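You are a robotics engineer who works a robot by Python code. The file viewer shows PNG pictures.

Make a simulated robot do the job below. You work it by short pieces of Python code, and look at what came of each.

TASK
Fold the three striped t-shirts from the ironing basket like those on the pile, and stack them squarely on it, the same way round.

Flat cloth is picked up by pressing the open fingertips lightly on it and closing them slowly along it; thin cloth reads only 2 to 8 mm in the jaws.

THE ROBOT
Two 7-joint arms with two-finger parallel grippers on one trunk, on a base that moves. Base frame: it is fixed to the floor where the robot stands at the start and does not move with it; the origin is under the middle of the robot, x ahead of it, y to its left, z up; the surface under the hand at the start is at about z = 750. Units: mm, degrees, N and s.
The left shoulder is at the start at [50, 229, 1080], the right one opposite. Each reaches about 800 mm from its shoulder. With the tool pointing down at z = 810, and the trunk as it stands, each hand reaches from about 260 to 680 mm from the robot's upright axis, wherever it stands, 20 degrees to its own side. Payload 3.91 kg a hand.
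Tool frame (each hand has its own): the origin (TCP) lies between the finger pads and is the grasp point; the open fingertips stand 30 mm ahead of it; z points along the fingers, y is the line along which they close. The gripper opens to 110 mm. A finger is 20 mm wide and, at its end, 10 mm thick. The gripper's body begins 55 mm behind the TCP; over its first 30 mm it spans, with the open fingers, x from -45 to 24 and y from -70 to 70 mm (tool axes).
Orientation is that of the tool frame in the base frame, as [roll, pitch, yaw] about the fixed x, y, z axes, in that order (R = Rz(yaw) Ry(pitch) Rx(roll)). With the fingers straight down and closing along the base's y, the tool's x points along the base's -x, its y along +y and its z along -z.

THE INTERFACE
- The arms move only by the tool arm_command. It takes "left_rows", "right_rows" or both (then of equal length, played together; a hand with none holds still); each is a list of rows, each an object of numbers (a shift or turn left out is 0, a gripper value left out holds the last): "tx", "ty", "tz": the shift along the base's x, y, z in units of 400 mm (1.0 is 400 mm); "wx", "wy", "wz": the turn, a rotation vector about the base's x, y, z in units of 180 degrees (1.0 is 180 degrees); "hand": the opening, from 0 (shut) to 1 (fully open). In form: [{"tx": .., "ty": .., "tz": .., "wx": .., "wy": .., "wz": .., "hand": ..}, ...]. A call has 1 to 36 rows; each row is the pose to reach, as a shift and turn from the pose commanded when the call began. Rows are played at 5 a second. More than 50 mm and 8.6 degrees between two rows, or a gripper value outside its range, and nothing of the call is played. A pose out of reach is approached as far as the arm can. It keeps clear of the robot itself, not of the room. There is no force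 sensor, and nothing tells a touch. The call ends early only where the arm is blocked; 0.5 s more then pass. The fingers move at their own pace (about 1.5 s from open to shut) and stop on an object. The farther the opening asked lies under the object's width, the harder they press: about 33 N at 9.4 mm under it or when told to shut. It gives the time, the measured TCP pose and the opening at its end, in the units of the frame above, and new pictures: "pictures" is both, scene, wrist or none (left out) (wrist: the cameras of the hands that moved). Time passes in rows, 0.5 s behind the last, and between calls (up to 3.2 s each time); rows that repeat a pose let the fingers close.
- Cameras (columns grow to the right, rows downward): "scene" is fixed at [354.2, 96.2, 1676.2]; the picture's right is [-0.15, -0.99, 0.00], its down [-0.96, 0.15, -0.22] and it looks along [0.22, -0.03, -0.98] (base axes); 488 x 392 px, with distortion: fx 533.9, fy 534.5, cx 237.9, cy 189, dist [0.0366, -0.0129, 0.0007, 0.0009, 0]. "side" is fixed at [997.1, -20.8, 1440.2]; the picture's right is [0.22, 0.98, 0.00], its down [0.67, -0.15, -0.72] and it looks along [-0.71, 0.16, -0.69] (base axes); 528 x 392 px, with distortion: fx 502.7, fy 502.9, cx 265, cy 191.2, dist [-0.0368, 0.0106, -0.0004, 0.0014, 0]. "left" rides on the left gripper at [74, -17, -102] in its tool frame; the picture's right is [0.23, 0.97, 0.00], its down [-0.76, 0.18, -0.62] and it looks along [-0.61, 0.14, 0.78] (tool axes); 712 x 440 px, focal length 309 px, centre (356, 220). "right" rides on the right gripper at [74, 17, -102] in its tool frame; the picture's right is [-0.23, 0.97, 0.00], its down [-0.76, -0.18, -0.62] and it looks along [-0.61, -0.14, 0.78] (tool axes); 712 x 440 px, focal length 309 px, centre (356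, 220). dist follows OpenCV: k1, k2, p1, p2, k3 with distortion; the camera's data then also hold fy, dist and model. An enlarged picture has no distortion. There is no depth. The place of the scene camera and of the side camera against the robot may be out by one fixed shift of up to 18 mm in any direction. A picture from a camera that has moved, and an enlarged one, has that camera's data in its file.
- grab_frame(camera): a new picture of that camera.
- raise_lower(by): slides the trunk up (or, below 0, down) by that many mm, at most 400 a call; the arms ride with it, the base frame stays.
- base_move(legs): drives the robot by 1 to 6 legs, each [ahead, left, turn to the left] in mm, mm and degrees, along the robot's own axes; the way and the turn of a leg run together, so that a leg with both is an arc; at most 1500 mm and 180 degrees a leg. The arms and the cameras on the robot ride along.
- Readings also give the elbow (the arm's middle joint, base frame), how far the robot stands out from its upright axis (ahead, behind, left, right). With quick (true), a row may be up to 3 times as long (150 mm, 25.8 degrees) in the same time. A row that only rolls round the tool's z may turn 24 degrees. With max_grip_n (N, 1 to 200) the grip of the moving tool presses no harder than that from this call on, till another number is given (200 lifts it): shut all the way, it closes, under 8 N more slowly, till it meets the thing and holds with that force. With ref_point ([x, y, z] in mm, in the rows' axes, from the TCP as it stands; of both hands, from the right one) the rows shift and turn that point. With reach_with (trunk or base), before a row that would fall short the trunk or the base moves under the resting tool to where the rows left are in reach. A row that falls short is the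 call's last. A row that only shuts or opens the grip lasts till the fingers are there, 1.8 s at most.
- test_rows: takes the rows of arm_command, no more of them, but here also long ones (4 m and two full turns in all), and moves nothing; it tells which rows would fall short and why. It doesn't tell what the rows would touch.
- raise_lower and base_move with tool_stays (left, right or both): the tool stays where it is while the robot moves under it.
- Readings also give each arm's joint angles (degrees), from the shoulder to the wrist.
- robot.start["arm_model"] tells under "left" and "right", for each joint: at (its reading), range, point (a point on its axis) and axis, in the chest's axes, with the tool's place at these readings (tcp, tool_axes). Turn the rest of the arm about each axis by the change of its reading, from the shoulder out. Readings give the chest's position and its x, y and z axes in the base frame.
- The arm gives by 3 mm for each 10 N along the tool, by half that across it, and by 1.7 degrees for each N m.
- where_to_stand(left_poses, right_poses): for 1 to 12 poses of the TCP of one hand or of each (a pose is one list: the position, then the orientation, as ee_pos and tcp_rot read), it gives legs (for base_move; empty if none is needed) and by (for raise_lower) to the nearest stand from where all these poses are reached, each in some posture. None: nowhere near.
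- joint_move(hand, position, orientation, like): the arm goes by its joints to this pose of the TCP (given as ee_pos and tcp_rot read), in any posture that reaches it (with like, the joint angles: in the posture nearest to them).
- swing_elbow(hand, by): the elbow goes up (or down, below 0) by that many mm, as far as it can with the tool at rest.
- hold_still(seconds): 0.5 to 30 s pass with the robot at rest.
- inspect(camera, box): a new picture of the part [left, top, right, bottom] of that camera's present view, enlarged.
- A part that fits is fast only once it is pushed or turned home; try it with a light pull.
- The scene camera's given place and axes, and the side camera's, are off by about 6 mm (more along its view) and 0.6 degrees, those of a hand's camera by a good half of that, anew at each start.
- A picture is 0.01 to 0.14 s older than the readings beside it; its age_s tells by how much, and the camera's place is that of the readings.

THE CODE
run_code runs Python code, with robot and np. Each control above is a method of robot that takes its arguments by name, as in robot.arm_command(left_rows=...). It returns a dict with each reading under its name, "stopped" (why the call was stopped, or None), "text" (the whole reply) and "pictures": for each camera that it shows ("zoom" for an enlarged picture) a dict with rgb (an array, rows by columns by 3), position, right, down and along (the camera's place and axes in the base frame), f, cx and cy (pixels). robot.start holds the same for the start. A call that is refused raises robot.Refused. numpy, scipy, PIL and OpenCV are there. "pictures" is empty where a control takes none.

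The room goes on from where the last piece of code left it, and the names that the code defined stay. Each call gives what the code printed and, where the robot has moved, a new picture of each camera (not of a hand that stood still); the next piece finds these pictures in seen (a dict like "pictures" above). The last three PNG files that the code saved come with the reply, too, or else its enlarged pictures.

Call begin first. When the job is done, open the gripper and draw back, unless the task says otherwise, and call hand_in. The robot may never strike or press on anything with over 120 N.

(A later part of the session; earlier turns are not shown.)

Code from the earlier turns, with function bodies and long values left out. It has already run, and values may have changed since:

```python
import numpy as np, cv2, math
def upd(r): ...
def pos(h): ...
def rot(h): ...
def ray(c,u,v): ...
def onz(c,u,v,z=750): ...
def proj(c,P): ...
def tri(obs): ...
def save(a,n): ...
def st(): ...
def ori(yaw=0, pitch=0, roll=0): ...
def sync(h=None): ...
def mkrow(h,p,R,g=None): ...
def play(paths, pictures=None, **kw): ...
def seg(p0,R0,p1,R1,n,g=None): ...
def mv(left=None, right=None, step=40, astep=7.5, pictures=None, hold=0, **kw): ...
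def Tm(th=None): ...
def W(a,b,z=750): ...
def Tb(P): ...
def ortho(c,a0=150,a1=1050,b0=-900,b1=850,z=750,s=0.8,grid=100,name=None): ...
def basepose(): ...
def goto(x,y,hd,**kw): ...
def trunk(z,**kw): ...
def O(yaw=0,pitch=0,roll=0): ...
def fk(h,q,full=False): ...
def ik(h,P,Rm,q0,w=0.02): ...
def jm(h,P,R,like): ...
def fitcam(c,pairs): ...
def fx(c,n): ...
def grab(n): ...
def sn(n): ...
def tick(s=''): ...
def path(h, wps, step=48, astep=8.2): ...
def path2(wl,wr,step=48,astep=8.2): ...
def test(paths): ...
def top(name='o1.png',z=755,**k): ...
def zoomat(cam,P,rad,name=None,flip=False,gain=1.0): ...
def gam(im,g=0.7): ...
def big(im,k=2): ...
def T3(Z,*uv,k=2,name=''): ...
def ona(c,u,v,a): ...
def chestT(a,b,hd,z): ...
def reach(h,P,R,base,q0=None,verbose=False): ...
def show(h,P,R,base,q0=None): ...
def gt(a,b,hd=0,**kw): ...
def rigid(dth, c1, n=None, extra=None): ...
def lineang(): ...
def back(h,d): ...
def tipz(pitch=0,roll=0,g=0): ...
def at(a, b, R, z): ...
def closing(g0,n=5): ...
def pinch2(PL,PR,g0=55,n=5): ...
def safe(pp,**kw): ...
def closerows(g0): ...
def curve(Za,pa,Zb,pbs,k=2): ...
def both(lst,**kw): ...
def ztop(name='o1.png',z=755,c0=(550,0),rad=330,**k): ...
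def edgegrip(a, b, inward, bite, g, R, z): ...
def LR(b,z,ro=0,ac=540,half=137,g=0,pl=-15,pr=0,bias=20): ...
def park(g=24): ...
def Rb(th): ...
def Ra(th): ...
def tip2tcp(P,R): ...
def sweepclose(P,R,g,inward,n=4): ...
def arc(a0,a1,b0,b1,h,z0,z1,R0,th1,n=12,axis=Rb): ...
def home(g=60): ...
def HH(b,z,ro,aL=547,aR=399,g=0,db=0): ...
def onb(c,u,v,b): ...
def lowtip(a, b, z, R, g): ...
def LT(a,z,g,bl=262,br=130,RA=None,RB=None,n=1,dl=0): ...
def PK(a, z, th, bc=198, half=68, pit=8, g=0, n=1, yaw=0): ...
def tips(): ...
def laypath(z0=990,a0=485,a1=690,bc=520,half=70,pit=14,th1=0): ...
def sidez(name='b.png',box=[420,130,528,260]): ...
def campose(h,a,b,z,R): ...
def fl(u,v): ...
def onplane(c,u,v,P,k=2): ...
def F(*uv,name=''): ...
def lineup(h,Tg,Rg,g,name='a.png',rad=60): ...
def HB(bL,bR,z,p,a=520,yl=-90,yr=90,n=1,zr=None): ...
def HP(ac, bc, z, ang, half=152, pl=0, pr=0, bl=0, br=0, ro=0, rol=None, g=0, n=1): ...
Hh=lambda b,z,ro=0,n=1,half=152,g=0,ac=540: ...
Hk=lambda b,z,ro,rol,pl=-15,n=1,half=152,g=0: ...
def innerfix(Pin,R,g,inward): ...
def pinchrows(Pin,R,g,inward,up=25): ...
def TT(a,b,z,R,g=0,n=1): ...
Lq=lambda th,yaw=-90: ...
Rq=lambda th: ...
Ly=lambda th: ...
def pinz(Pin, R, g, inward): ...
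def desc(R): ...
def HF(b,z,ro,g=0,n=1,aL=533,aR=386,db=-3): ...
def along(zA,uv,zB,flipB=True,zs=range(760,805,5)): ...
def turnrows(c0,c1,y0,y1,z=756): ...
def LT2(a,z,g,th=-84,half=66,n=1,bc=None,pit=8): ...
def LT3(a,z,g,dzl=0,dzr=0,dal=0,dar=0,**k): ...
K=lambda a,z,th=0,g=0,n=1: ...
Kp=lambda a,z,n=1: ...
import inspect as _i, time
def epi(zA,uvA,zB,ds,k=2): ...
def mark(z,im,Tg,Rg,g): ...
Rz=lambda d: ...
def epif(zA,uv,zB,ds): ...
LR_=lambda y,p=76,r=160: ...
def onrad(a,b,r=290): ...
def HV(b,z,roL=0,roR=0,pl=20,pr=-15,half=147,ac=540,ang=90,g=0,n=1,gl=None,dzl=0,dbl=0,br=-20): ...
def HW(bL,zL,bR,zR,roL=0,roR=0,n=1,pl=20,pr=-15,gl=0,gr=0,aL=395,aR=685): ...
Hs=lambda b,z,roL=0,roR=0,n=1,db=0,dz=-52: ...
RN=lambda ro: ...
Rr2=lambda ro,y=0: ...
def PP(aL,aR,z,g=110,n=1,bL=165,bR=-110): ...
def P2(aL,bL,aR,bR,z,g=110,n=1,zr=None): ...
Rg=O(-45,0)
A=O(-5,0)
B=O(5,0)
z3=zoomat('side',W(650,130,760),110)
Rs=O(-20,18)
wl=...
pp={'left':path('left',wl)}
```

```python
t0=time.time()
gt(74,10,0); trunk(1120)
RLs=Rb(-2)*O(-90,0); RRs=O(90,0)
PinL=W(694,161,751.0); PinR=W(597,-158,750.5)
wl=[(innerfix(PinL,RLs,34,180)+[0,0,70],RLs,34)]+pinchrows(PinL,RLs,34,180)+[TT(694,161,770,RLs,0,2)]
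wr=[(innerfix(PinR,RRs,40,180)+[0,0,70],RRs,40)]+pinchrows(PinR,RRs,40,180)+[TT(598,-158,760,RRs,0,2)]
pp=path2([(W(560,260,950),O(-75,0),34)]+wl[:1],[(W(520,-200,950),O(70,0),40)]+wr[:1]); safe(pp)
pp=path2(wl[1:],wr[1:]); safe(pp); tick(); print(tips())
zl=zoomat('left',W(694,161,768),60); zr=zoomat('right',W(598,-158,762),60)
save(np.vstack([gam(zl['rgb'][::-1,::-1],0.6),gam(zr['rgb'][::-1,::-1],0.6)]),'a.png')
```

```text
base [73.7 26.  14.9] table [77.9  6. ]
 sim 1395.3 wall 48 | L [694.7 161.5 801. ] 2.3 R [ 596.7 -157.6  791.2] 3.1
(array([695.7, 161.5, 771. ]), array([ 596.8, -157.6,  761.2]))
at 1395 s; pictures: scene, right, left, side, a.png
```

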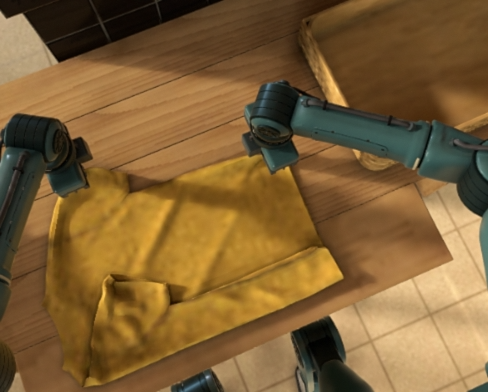

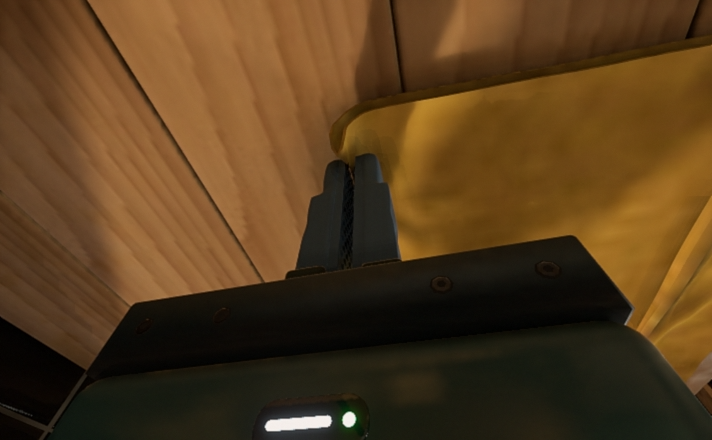

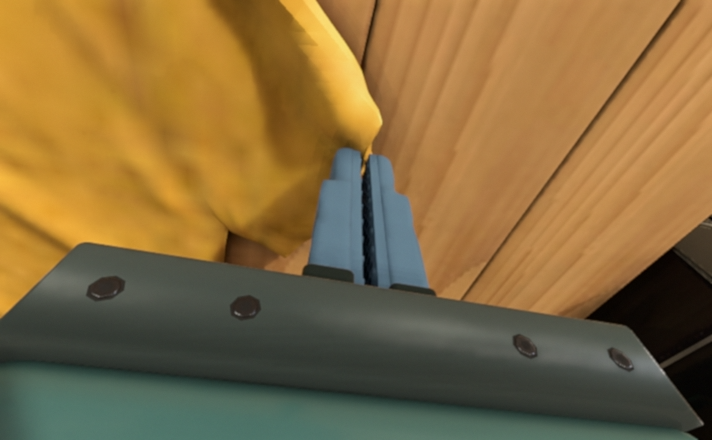

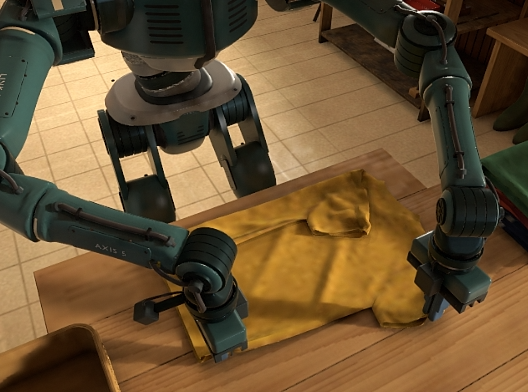

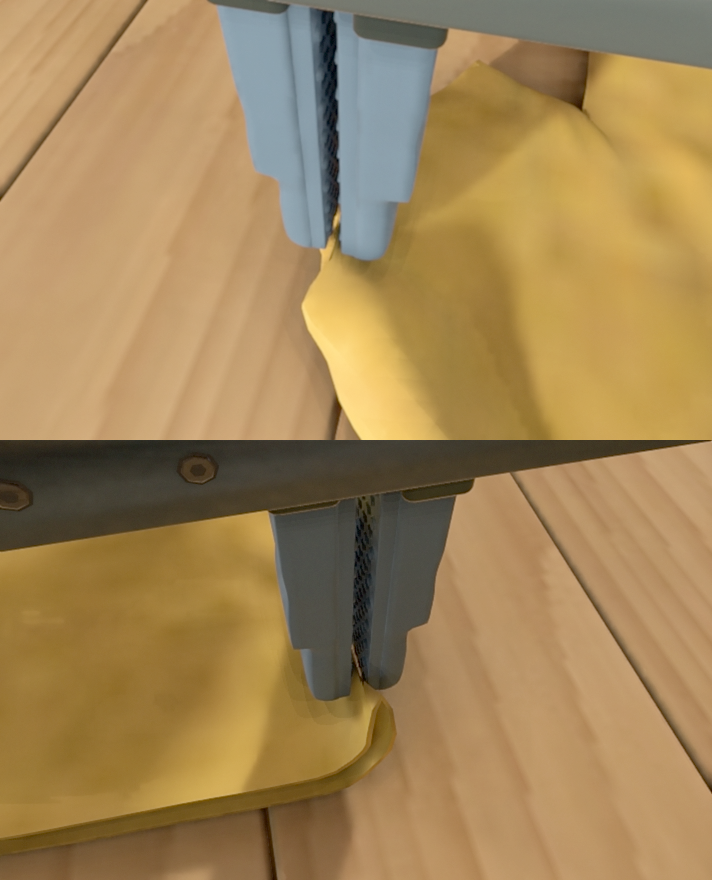

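```python
t0=time.time()
wl=[TT(690,162,785,Lq(-2)),TT(672,163,820,Lq(-4)),TT(637,164,855,Lq(-8)),TT(592,165,876,Lq(-12)),TT(550,165,880,Lq(-15)),TT(507,165,867,Lq(-18)),TT(472,165,841,Lq(-22)),TT(450,165,812,Lq(-25)),TT(441,165,790,Lq(-25),n=2)]
wr=[TT(597,-158,764,Rq(0)),TT(591,-159,775,Rq(-4)),TT(580,-159,786,Rq(-8)),TT(564,-159,793,Rq(-12)),TT(548,-159,796,Rq(-16)),TT(533,-159,794,Rq(-22)),TT(519,-159,788,Rq(-28)),TT(510,-159,779,Rq(-33)),TT(506,-159,771,Rq(-35))]
safe(path2(wl,wr)); tick(); print(tips())
top(a0=300,a1=700,b0=-230,b1=330,s=1.8)
z3=zoomat('side',W(480,60,780),230); save(big(gam(z3['rgb'],0.7),2),'a.png')
```

```text
sim 1398.4 wall 36 | L [428.  165.7 818.7] 2.2 R [ 490.1 -159.2  796.7] 3.2
(array([440.6, 165.6, 791.5]), array([ 507.2, -159.3,  772.1]))
at 1398 s; pictures: scene, right, left, side, o1.png, a.png
```

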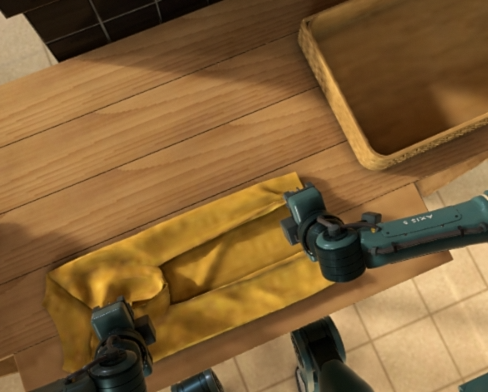

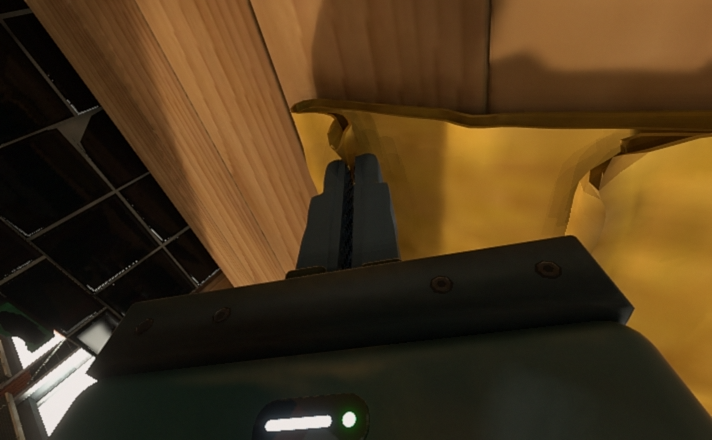

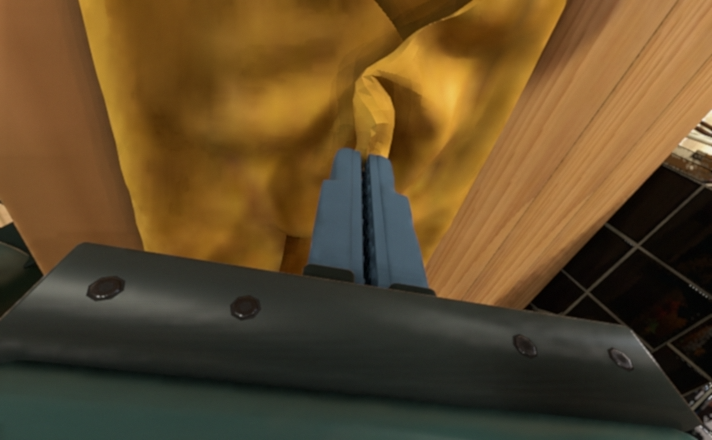

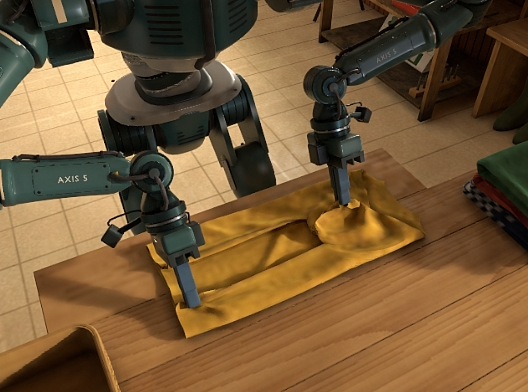

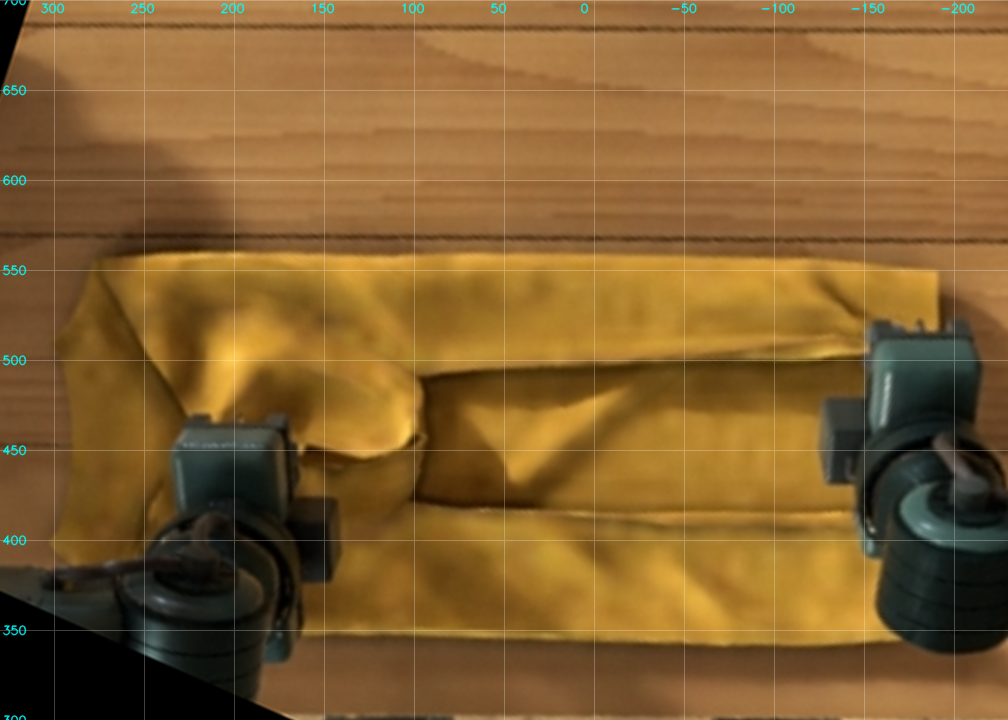

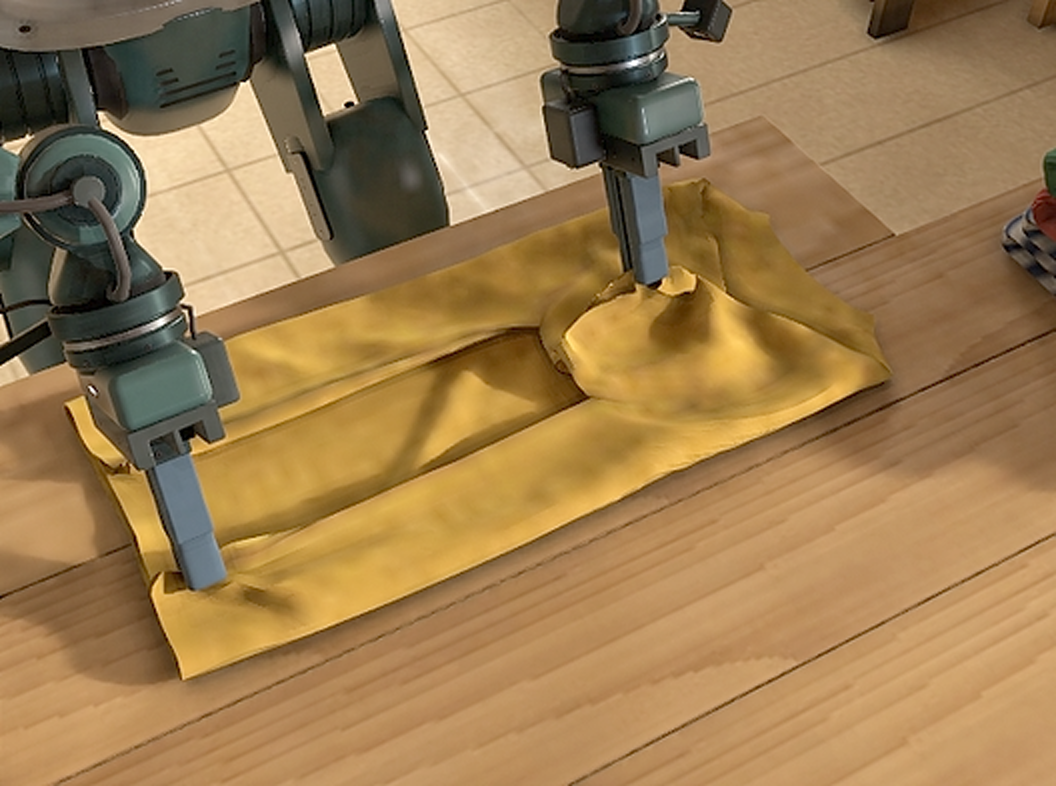

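```python
t0=time.time()
wl=[TT(434,166,798,Lq(-25)),TT(424,166,796,Lq(-25)),TT(420,166,786,Lq(-25),n=2),TT(419,166,786,Lq(-25),14),TT(413,166,789,Lq(-25),22),TT(399,166,804,Lq(-22),24),TT(400,185,848,Lq(-10),30),TT(440,330,960,O(-65,0),40),TT(440,420,1020,O(-50,0),40)]
wr=[TT(501,-159,776,Rq(-35)),TT(495,-159,775,Rq(-35)),TT(493,-159,768,Rq(-35)),TT(492,-159,769,Rq(-35),14),TT(486,-159,772,Rq(-35),22),TT(471,-159,786,Rq(-32),24),TT(462,-170,830,Rq(-20),30),TT(440,-260,950,O(60,0),40),TT(420,-350,1020,O(30,0),40)]
safe(path2(wl,wr)); tick()
top(a0=300,a1=650,b0=-230,b1=330,s=1.8,z=760)
z3=zoomat('side',W(450,60,770),210); save(big(gam(z3['rgb'],0.7),2),'a.png')
```

```text
sim 1402.7 wall 21 | L [ 442.2  420.7 1048.4] 40.5 R [ 418.5 -351.4 1047.2] 40.0
at 1403 s; pictures: scene, right, left, side, o1.png, a.png
```

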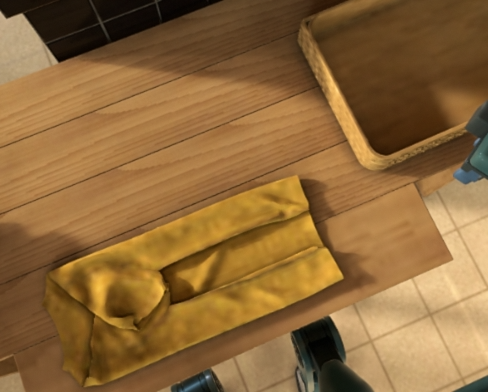

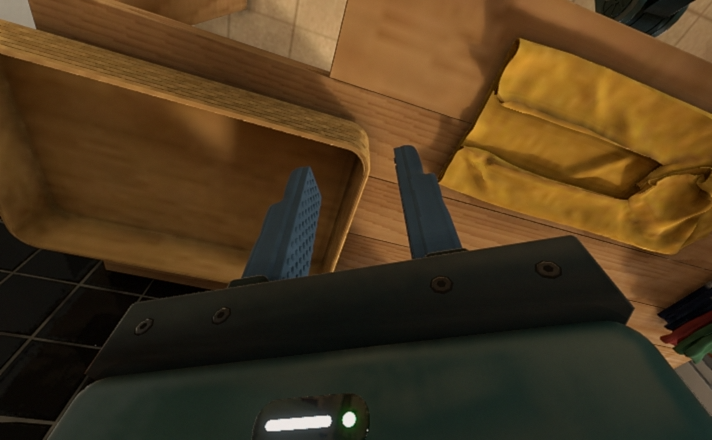

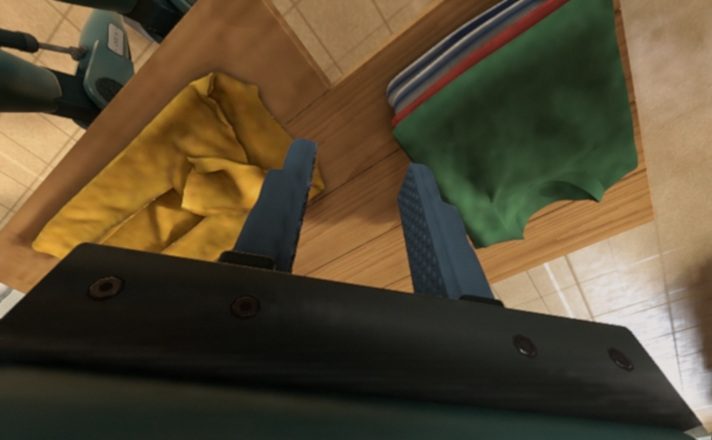

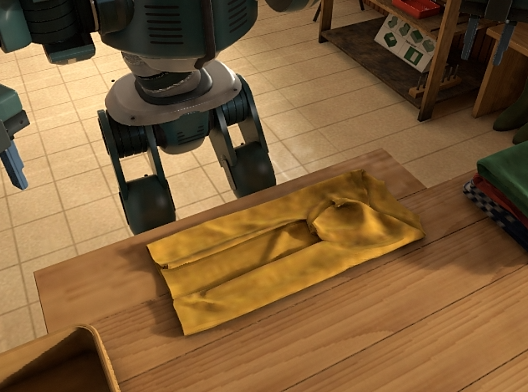

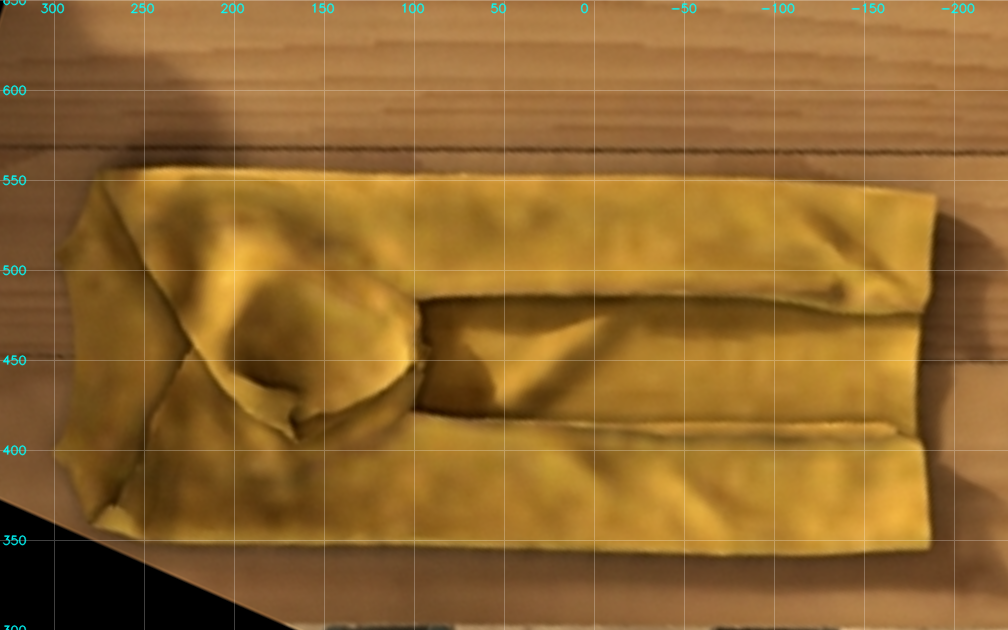

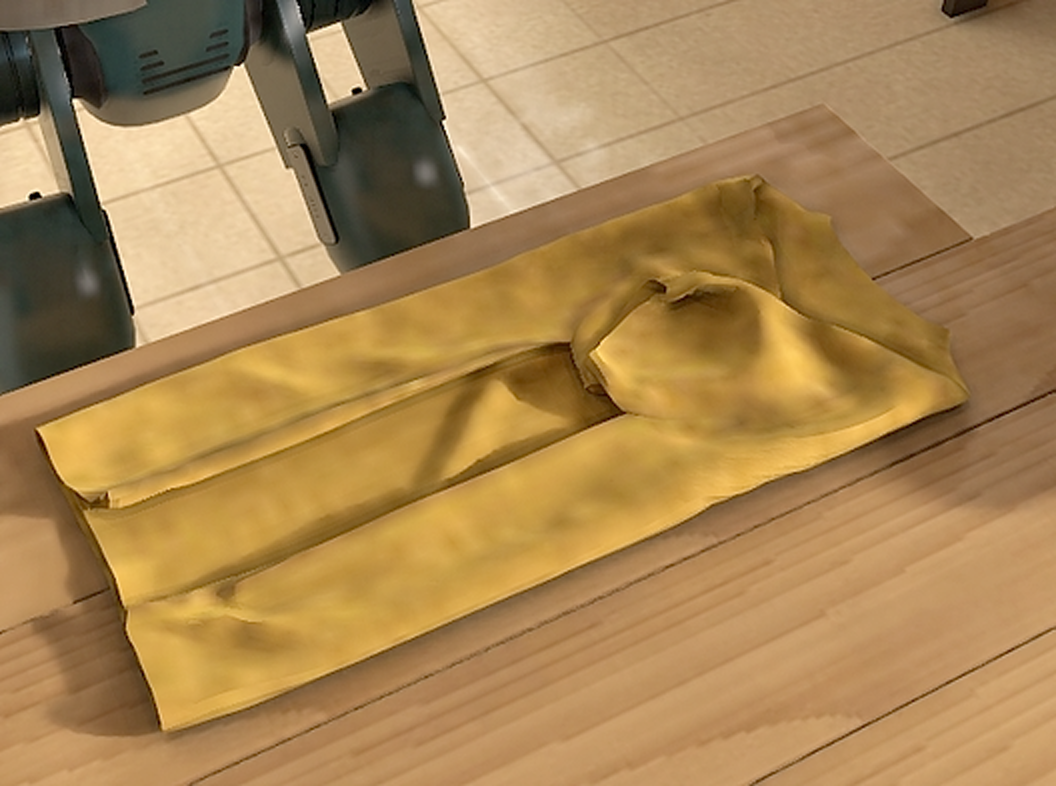

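```python
t0=time.time()
trunk(1170); gt(10,0,0)
Rp=O(0,0)
wl=[TT(440,260,900,O(-20,0),60),TT(440,165,820,Rp,50),TT(440,165,764,Rp,50,3),TT(440,165,805,Rp,70),TT(478,150,805,Rp,80),TT(478,150,762,Rp,80,3),TT(478,150,805,Rp,80),TT(505,175,805,Rp,40),TT(505,175,761,Rp,40,3),TT(505,175,830,Rp,40),TT(430,370,1000,O(-50,0),40)]
safe({'left':path('left',wl)})
z3=zoomat('side',W(450,160,770),120); save(big(gam(z3['rgb'],0.7),2),'a.png')
gt(10,-130,0)
RLm=O(-180,6); RRm=O(0,7); TL=Ra(7)*RLm; TR=Ra(7)*RRm
PinL=W(519,-156,753.0); PinR=W(373,-155,753.0)
wl=[(W(510,30,1000),O(-120,5),40),(innerfix(PinL,TL,40,90)+[0,0,70],TL,40)]
wr=[(W(340,-300,980),O(10,10),40),(innerfix(PinR,TR,40,90)+[0,0,70],TR,40)]
pp=path2(wl,wr); test(pp); safe(pp); tick()
zl=lineup('left',innerfix(PinL,TL,40,90)+TL.apply([0,0,30]),TL,40,'b.png',60); zr=lineup('right',innerfix(PinR,TR,40,90)+TR.apply([0,0,30]),TR,40,'c.png',60)
```

```text
base [ 8.9  9.7 14.8] table [11.1  7.1]
base [  42.9 -125.6   15. ] table [   8.9 -132.4]
every row is in reach
 sim 1418.0 wall 52 | L [ 520.8 -180.2  849.7] 39.6 R [ 368.1 -178.9  849.8] 40.0
at 1418 s; pictures: scene, right, left, side, a.png, b.png, c.png
```

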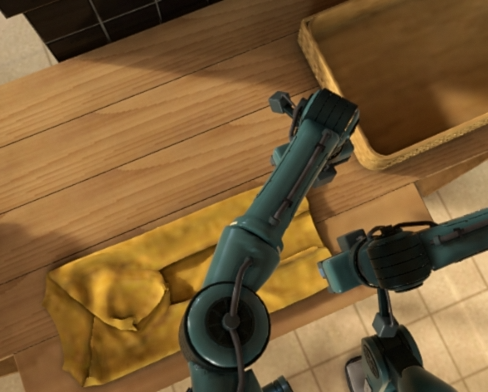

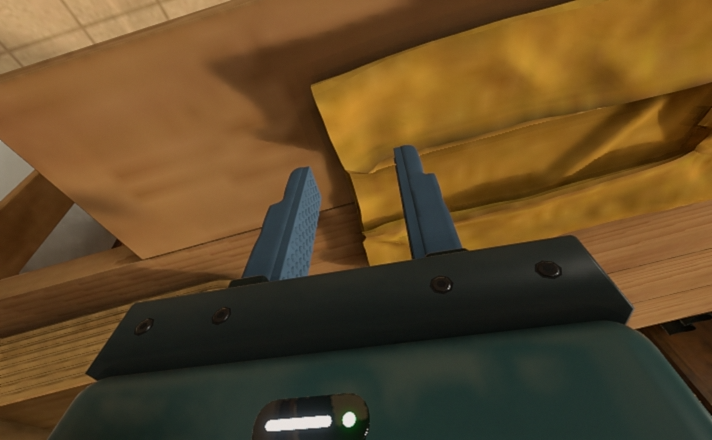

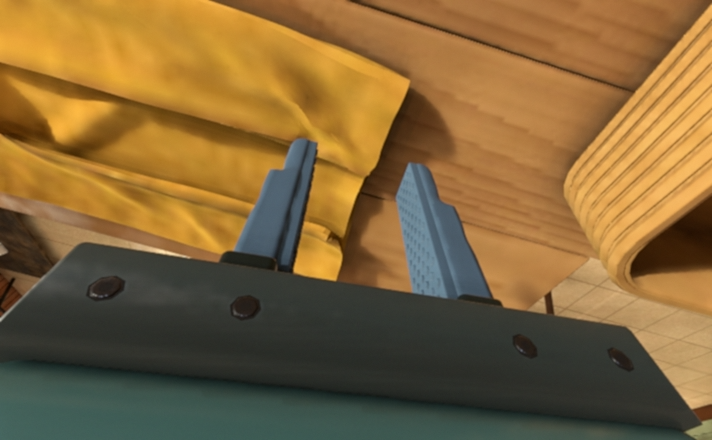

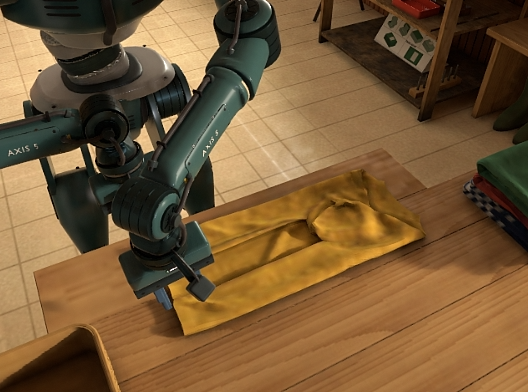

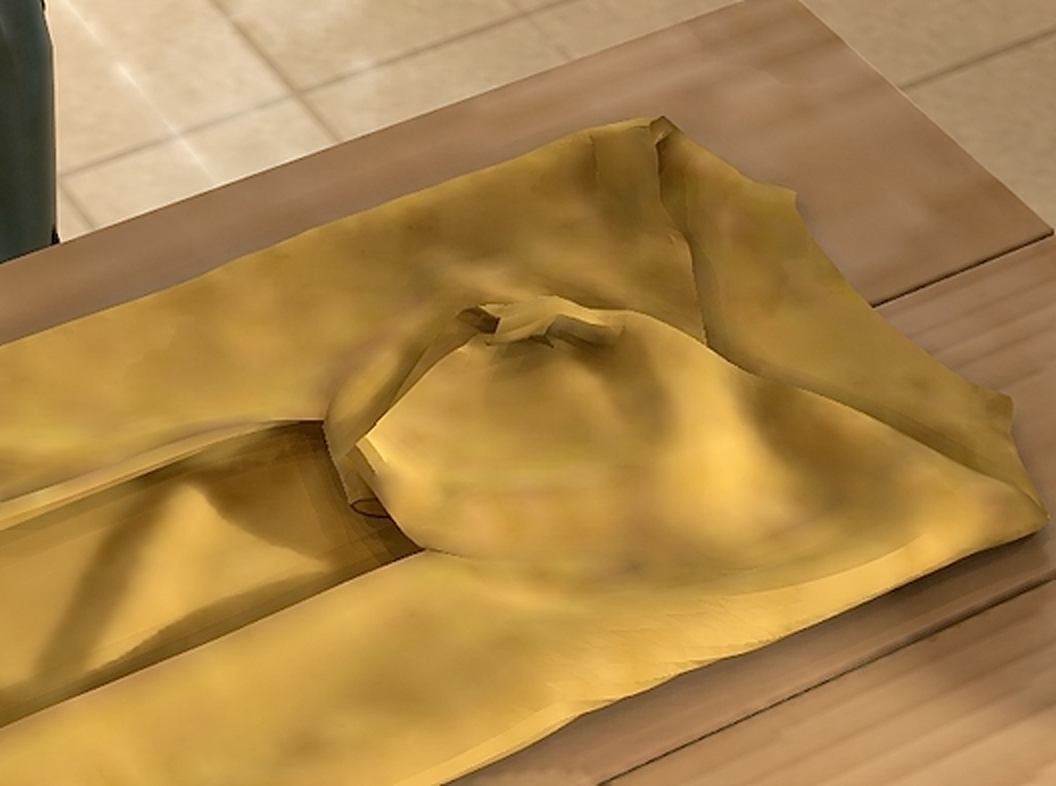

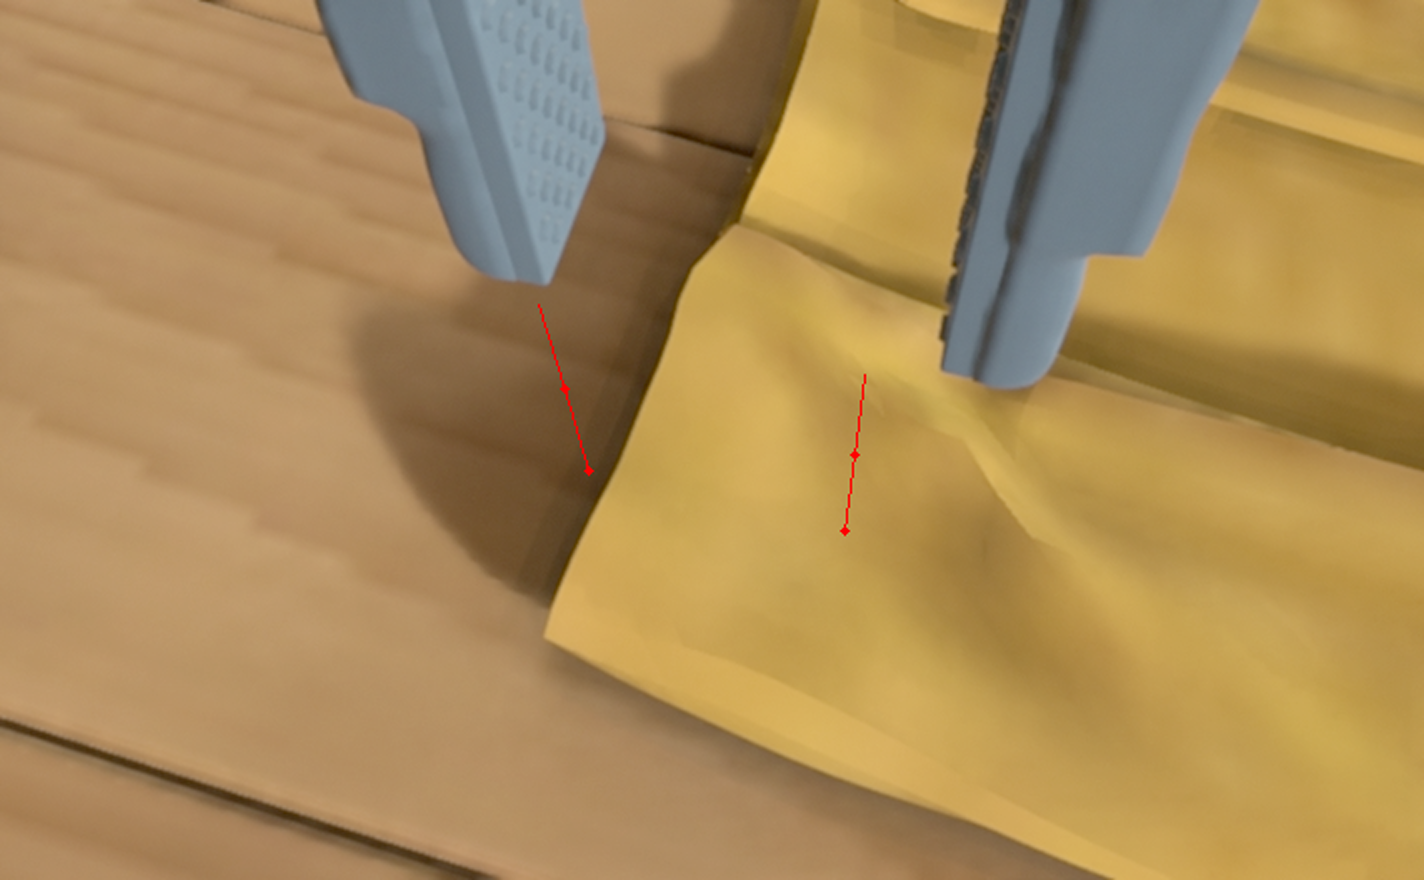

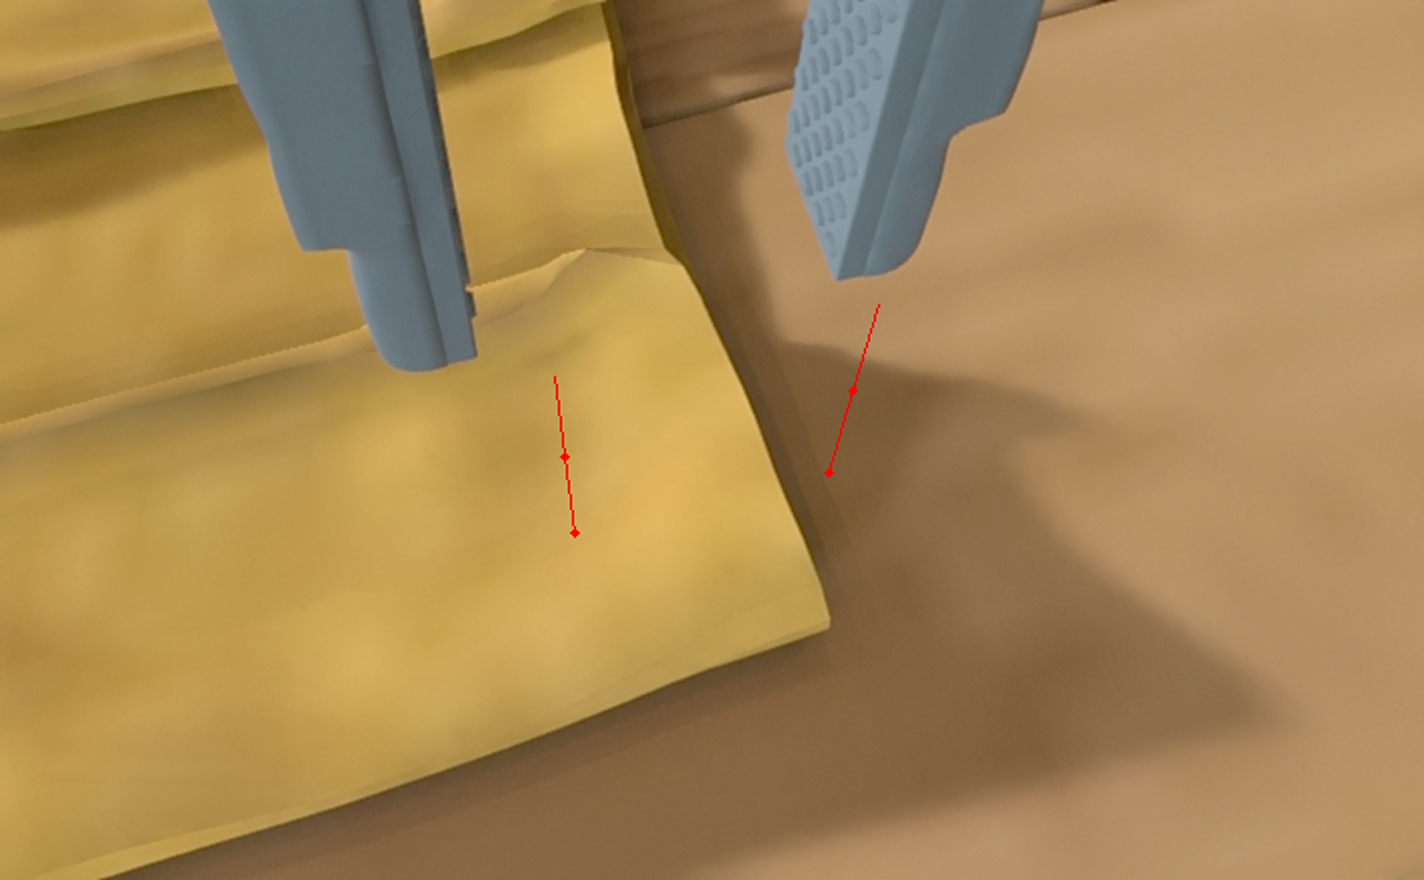

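```python
t0=time.time()
TL=Ra(6)*RLm; TR=Ra(6)*RRm
PinL=W(519,-157,753.0); PinR=W(373,-155,752.5)
def HF(b,z,ro,g=0,n=1,aL=519,aR=373,db=-2,da=0):
    return (TT(aL+da,b+db,z,Ra(ro)*RLm,g,n),TT(aR+da,b,z,Ra(ro)*RRm,g,n))
rl=pinchrows(PinL,TL,46,90,up=40); rr=pinchrows(PinR,TR,46,90,up=40)
safe(path2(rl[:3],rr[:3])); print(tips())
safe(path2(rl[3:]+[HF(-153,785,3)[0]],rr[3:]+[HF(-153,785,3)[1]])); tick()
zl=robot.inspect(camera='left',box=[250,40,490,240])['pictures']['zoom']
zr=robot.inspect(camera='right',box=[230,60,470,260])['pictures']['zoom']
save(np.vstack([gam(zl['rgb'][::-1,::-1]),gam(zr['rgb'][::-1,::-1])]),'a.png')
z3=zoomat('side',W(450,-150,780),130); save(big(gam(z3['rgb'],0.7),2),'b.png')
```

```text
(array([ 518.2, -180.8,  754.9]), array([ 371.7, -177.1,  753.9]))
 sim 1421.6 wall 35 | L [ 522.  -159.9  815.5] 4.2 R [ 369.4 -154.8  813. ] 4.0
at 1422 s; pictures: scene, right, left, side, a.png, b.png
```

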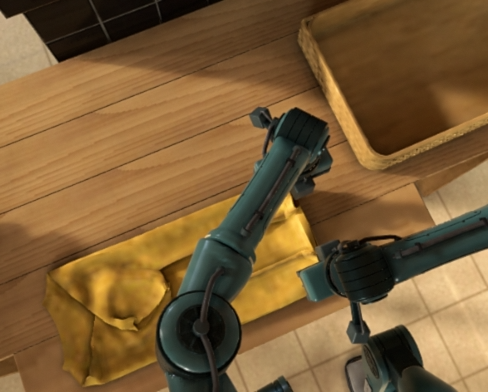

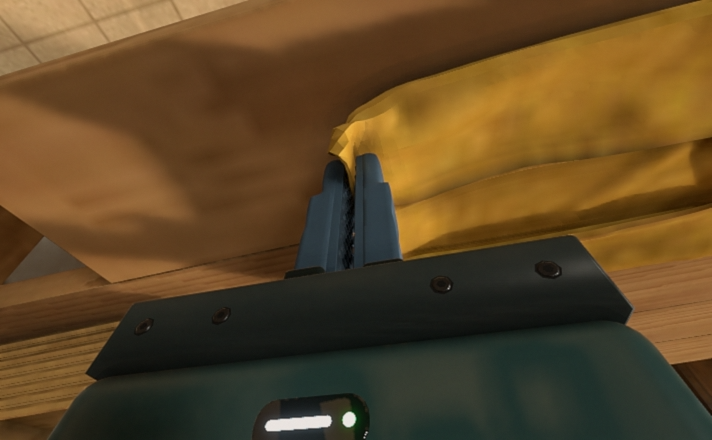

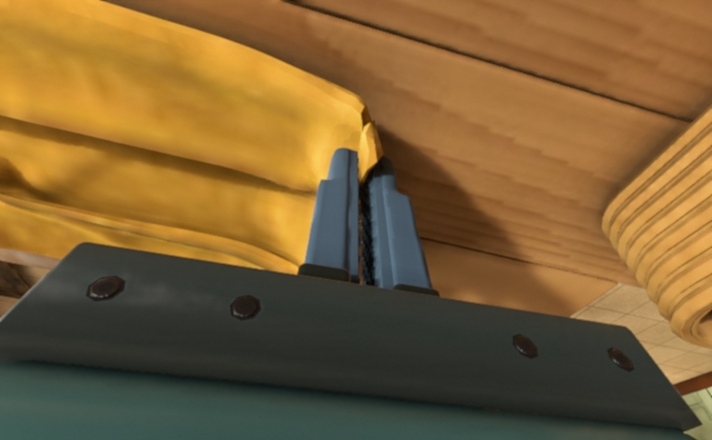

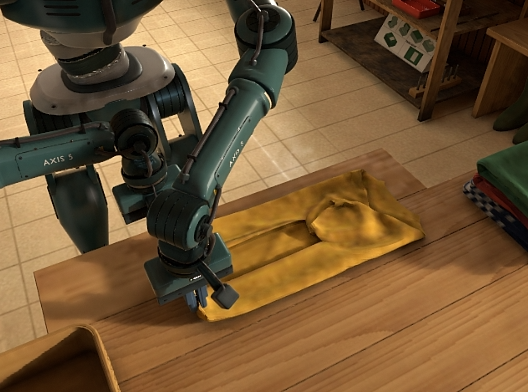

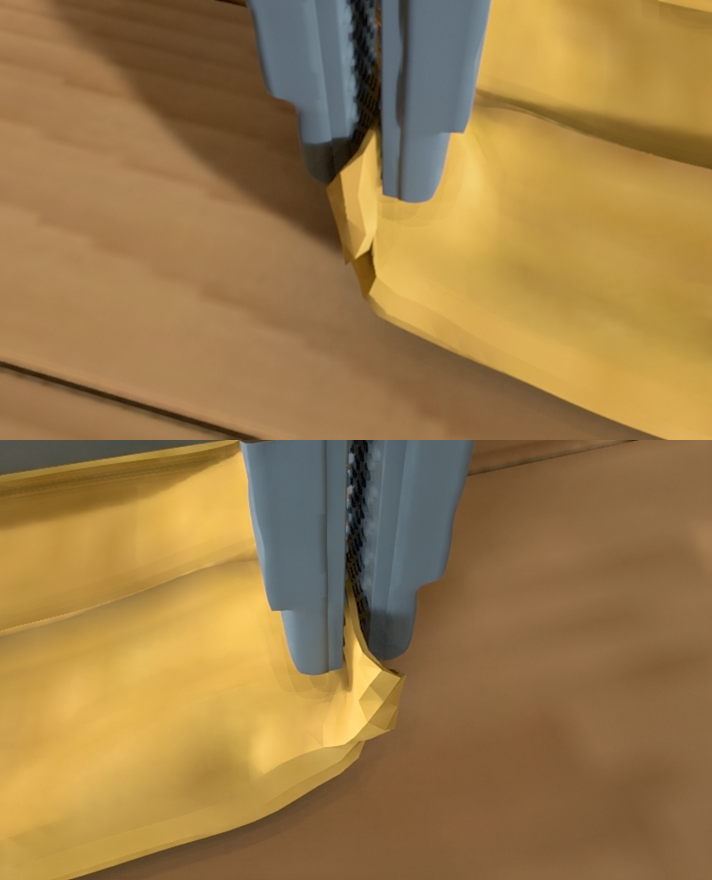

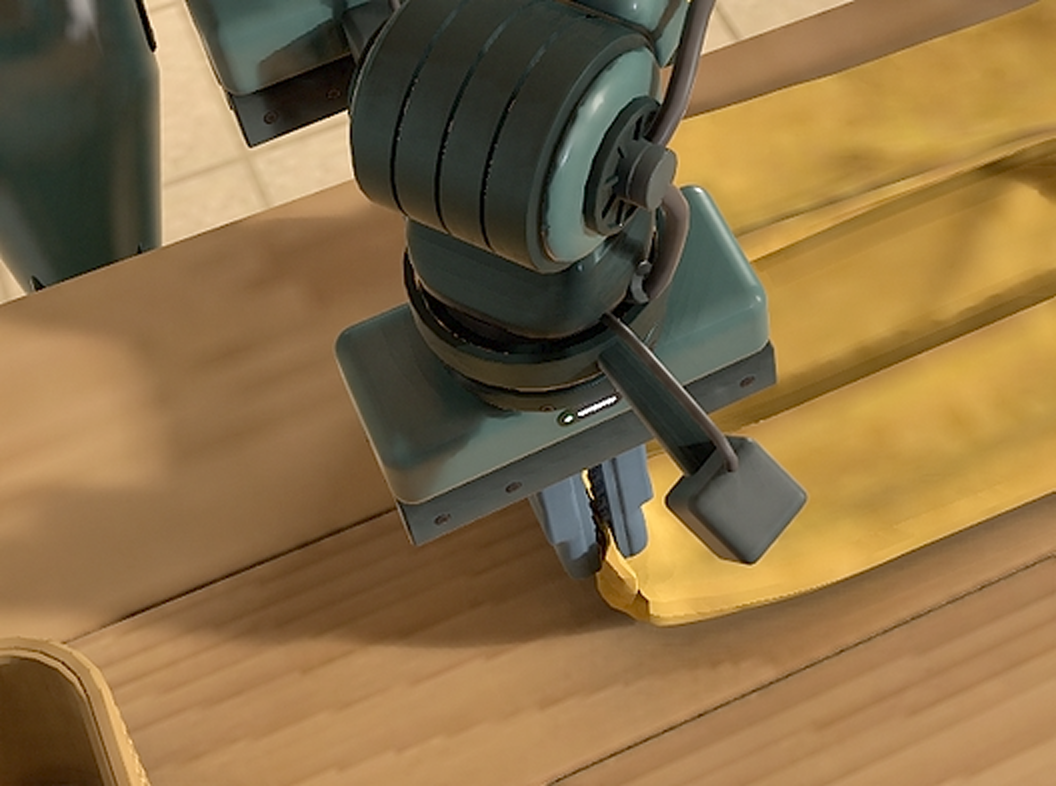

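```python
t0=time.time()
safe(both([HF(-128,826,0,db=0),HF(-88,870,0,db=0,da=1),HF(-33,912,-3,db=0,da=2)]))
gt(12,5,0); print(tips()); tick()
z3=zoomat('side',W(450,80,830),220); save(big(gam(z3['rgb'],0.7),2),'b.png')
```

```text
base [ 7.8 13.5 15. ] table [11. 11.]
(array([520.9, 109.3, 909.8]), array([380.7, 111.4, 914.4]))
 sim 1425.5 wall 50 | L [524.  110.7 939.6] 4.2 R [377.1 112.9 944.1] 4.0
at 1426 s; pictures: scene, right, left, side, b.png
```

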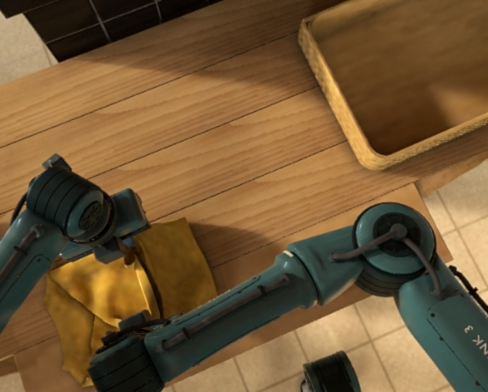

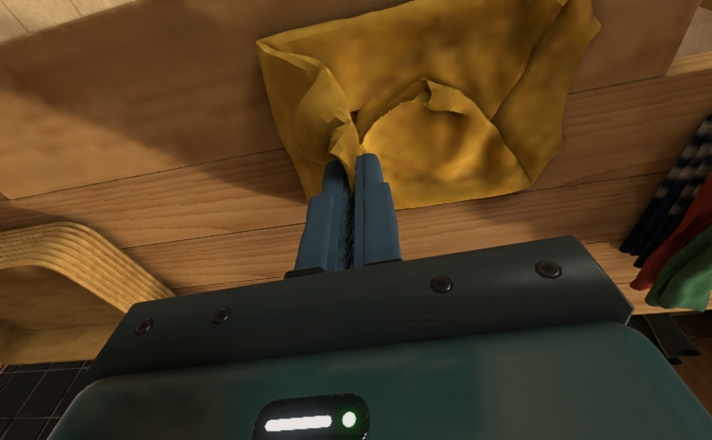

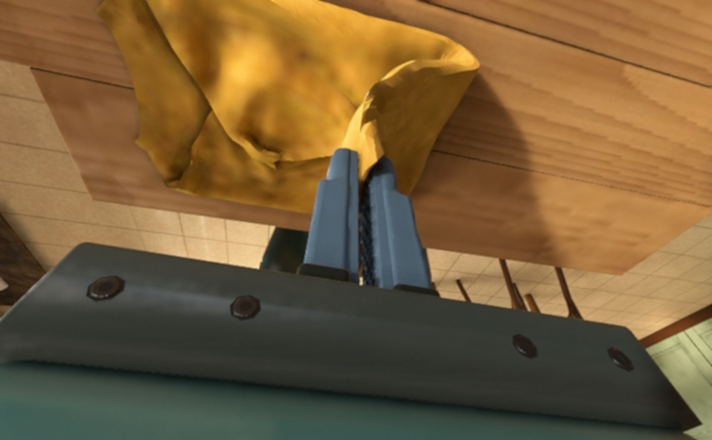

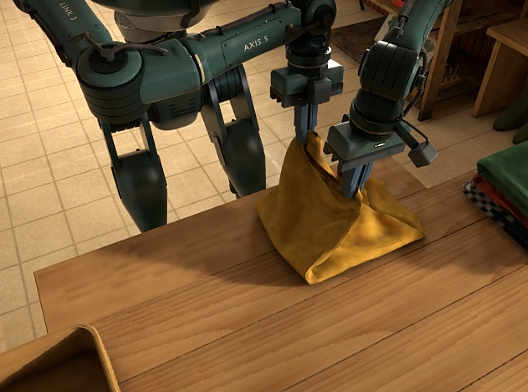

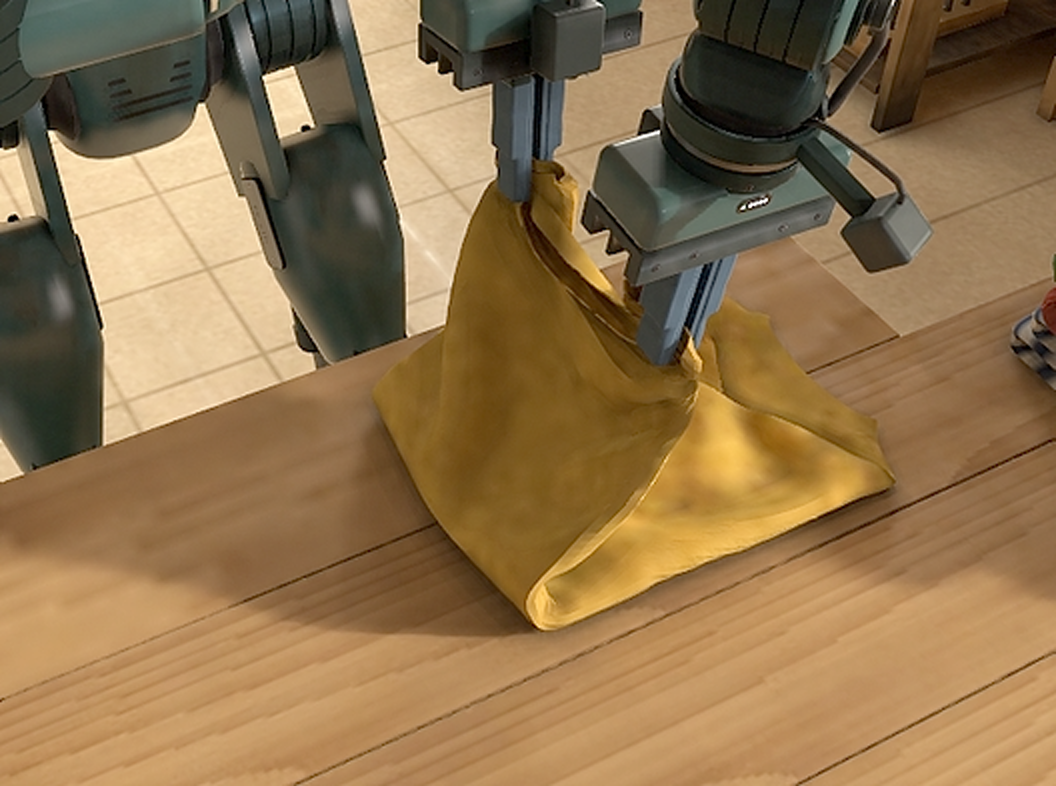

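```python
t0=time.time()
H2=lambda b,z,ro,g=0,n=1,da=6,db=-2: HF(b,z,ro,g,n,aL=521,aR=371,db=db,da=da)
gt(12,130,0,tool_stays='both')
safe(both([H2(146,893,-8,da=4),H2(186,862,-14,da=5)]))
gt(12,210,0,tool_stays='both'); print(tips()); tick()
pp=both([H2(213,828,-22),H2(231,798,-28),H2(237,781,-30,n=2)]); safe(pp); print(tips()); tick()
top(a0=280,a1=700,b0=-50,b1=380,s=2.2,z=765)
z3=zoomat('side',W(450,180,780),150); save(big(gam(z3['rgb'],0.7),2),'b.png')
```

```text
base [-20.  136.4  14.9] table [ 16.  136.9]
base [-45.3 202.6  14.9] table [  8.7 207.4]
(array([523.6, 181.5, 860.5]), array([378.6, 185.8, 862.7]))
 sim 1432.4 wall 88 | L [526.9 188.7 889.4] 4.2 R [375.1 193.1 891.6] 3.9
(array([525.2, 234.5, 779.3]), array([376.8, 236. , 781.8]))
 sim 1434.0 wall 110 | L [528.2 249.3 805.2] 4.2 R [373.  251.  807.5] 3.9
at 1434 s; pictures: scene, right, left, side, o1.png, b.png
```

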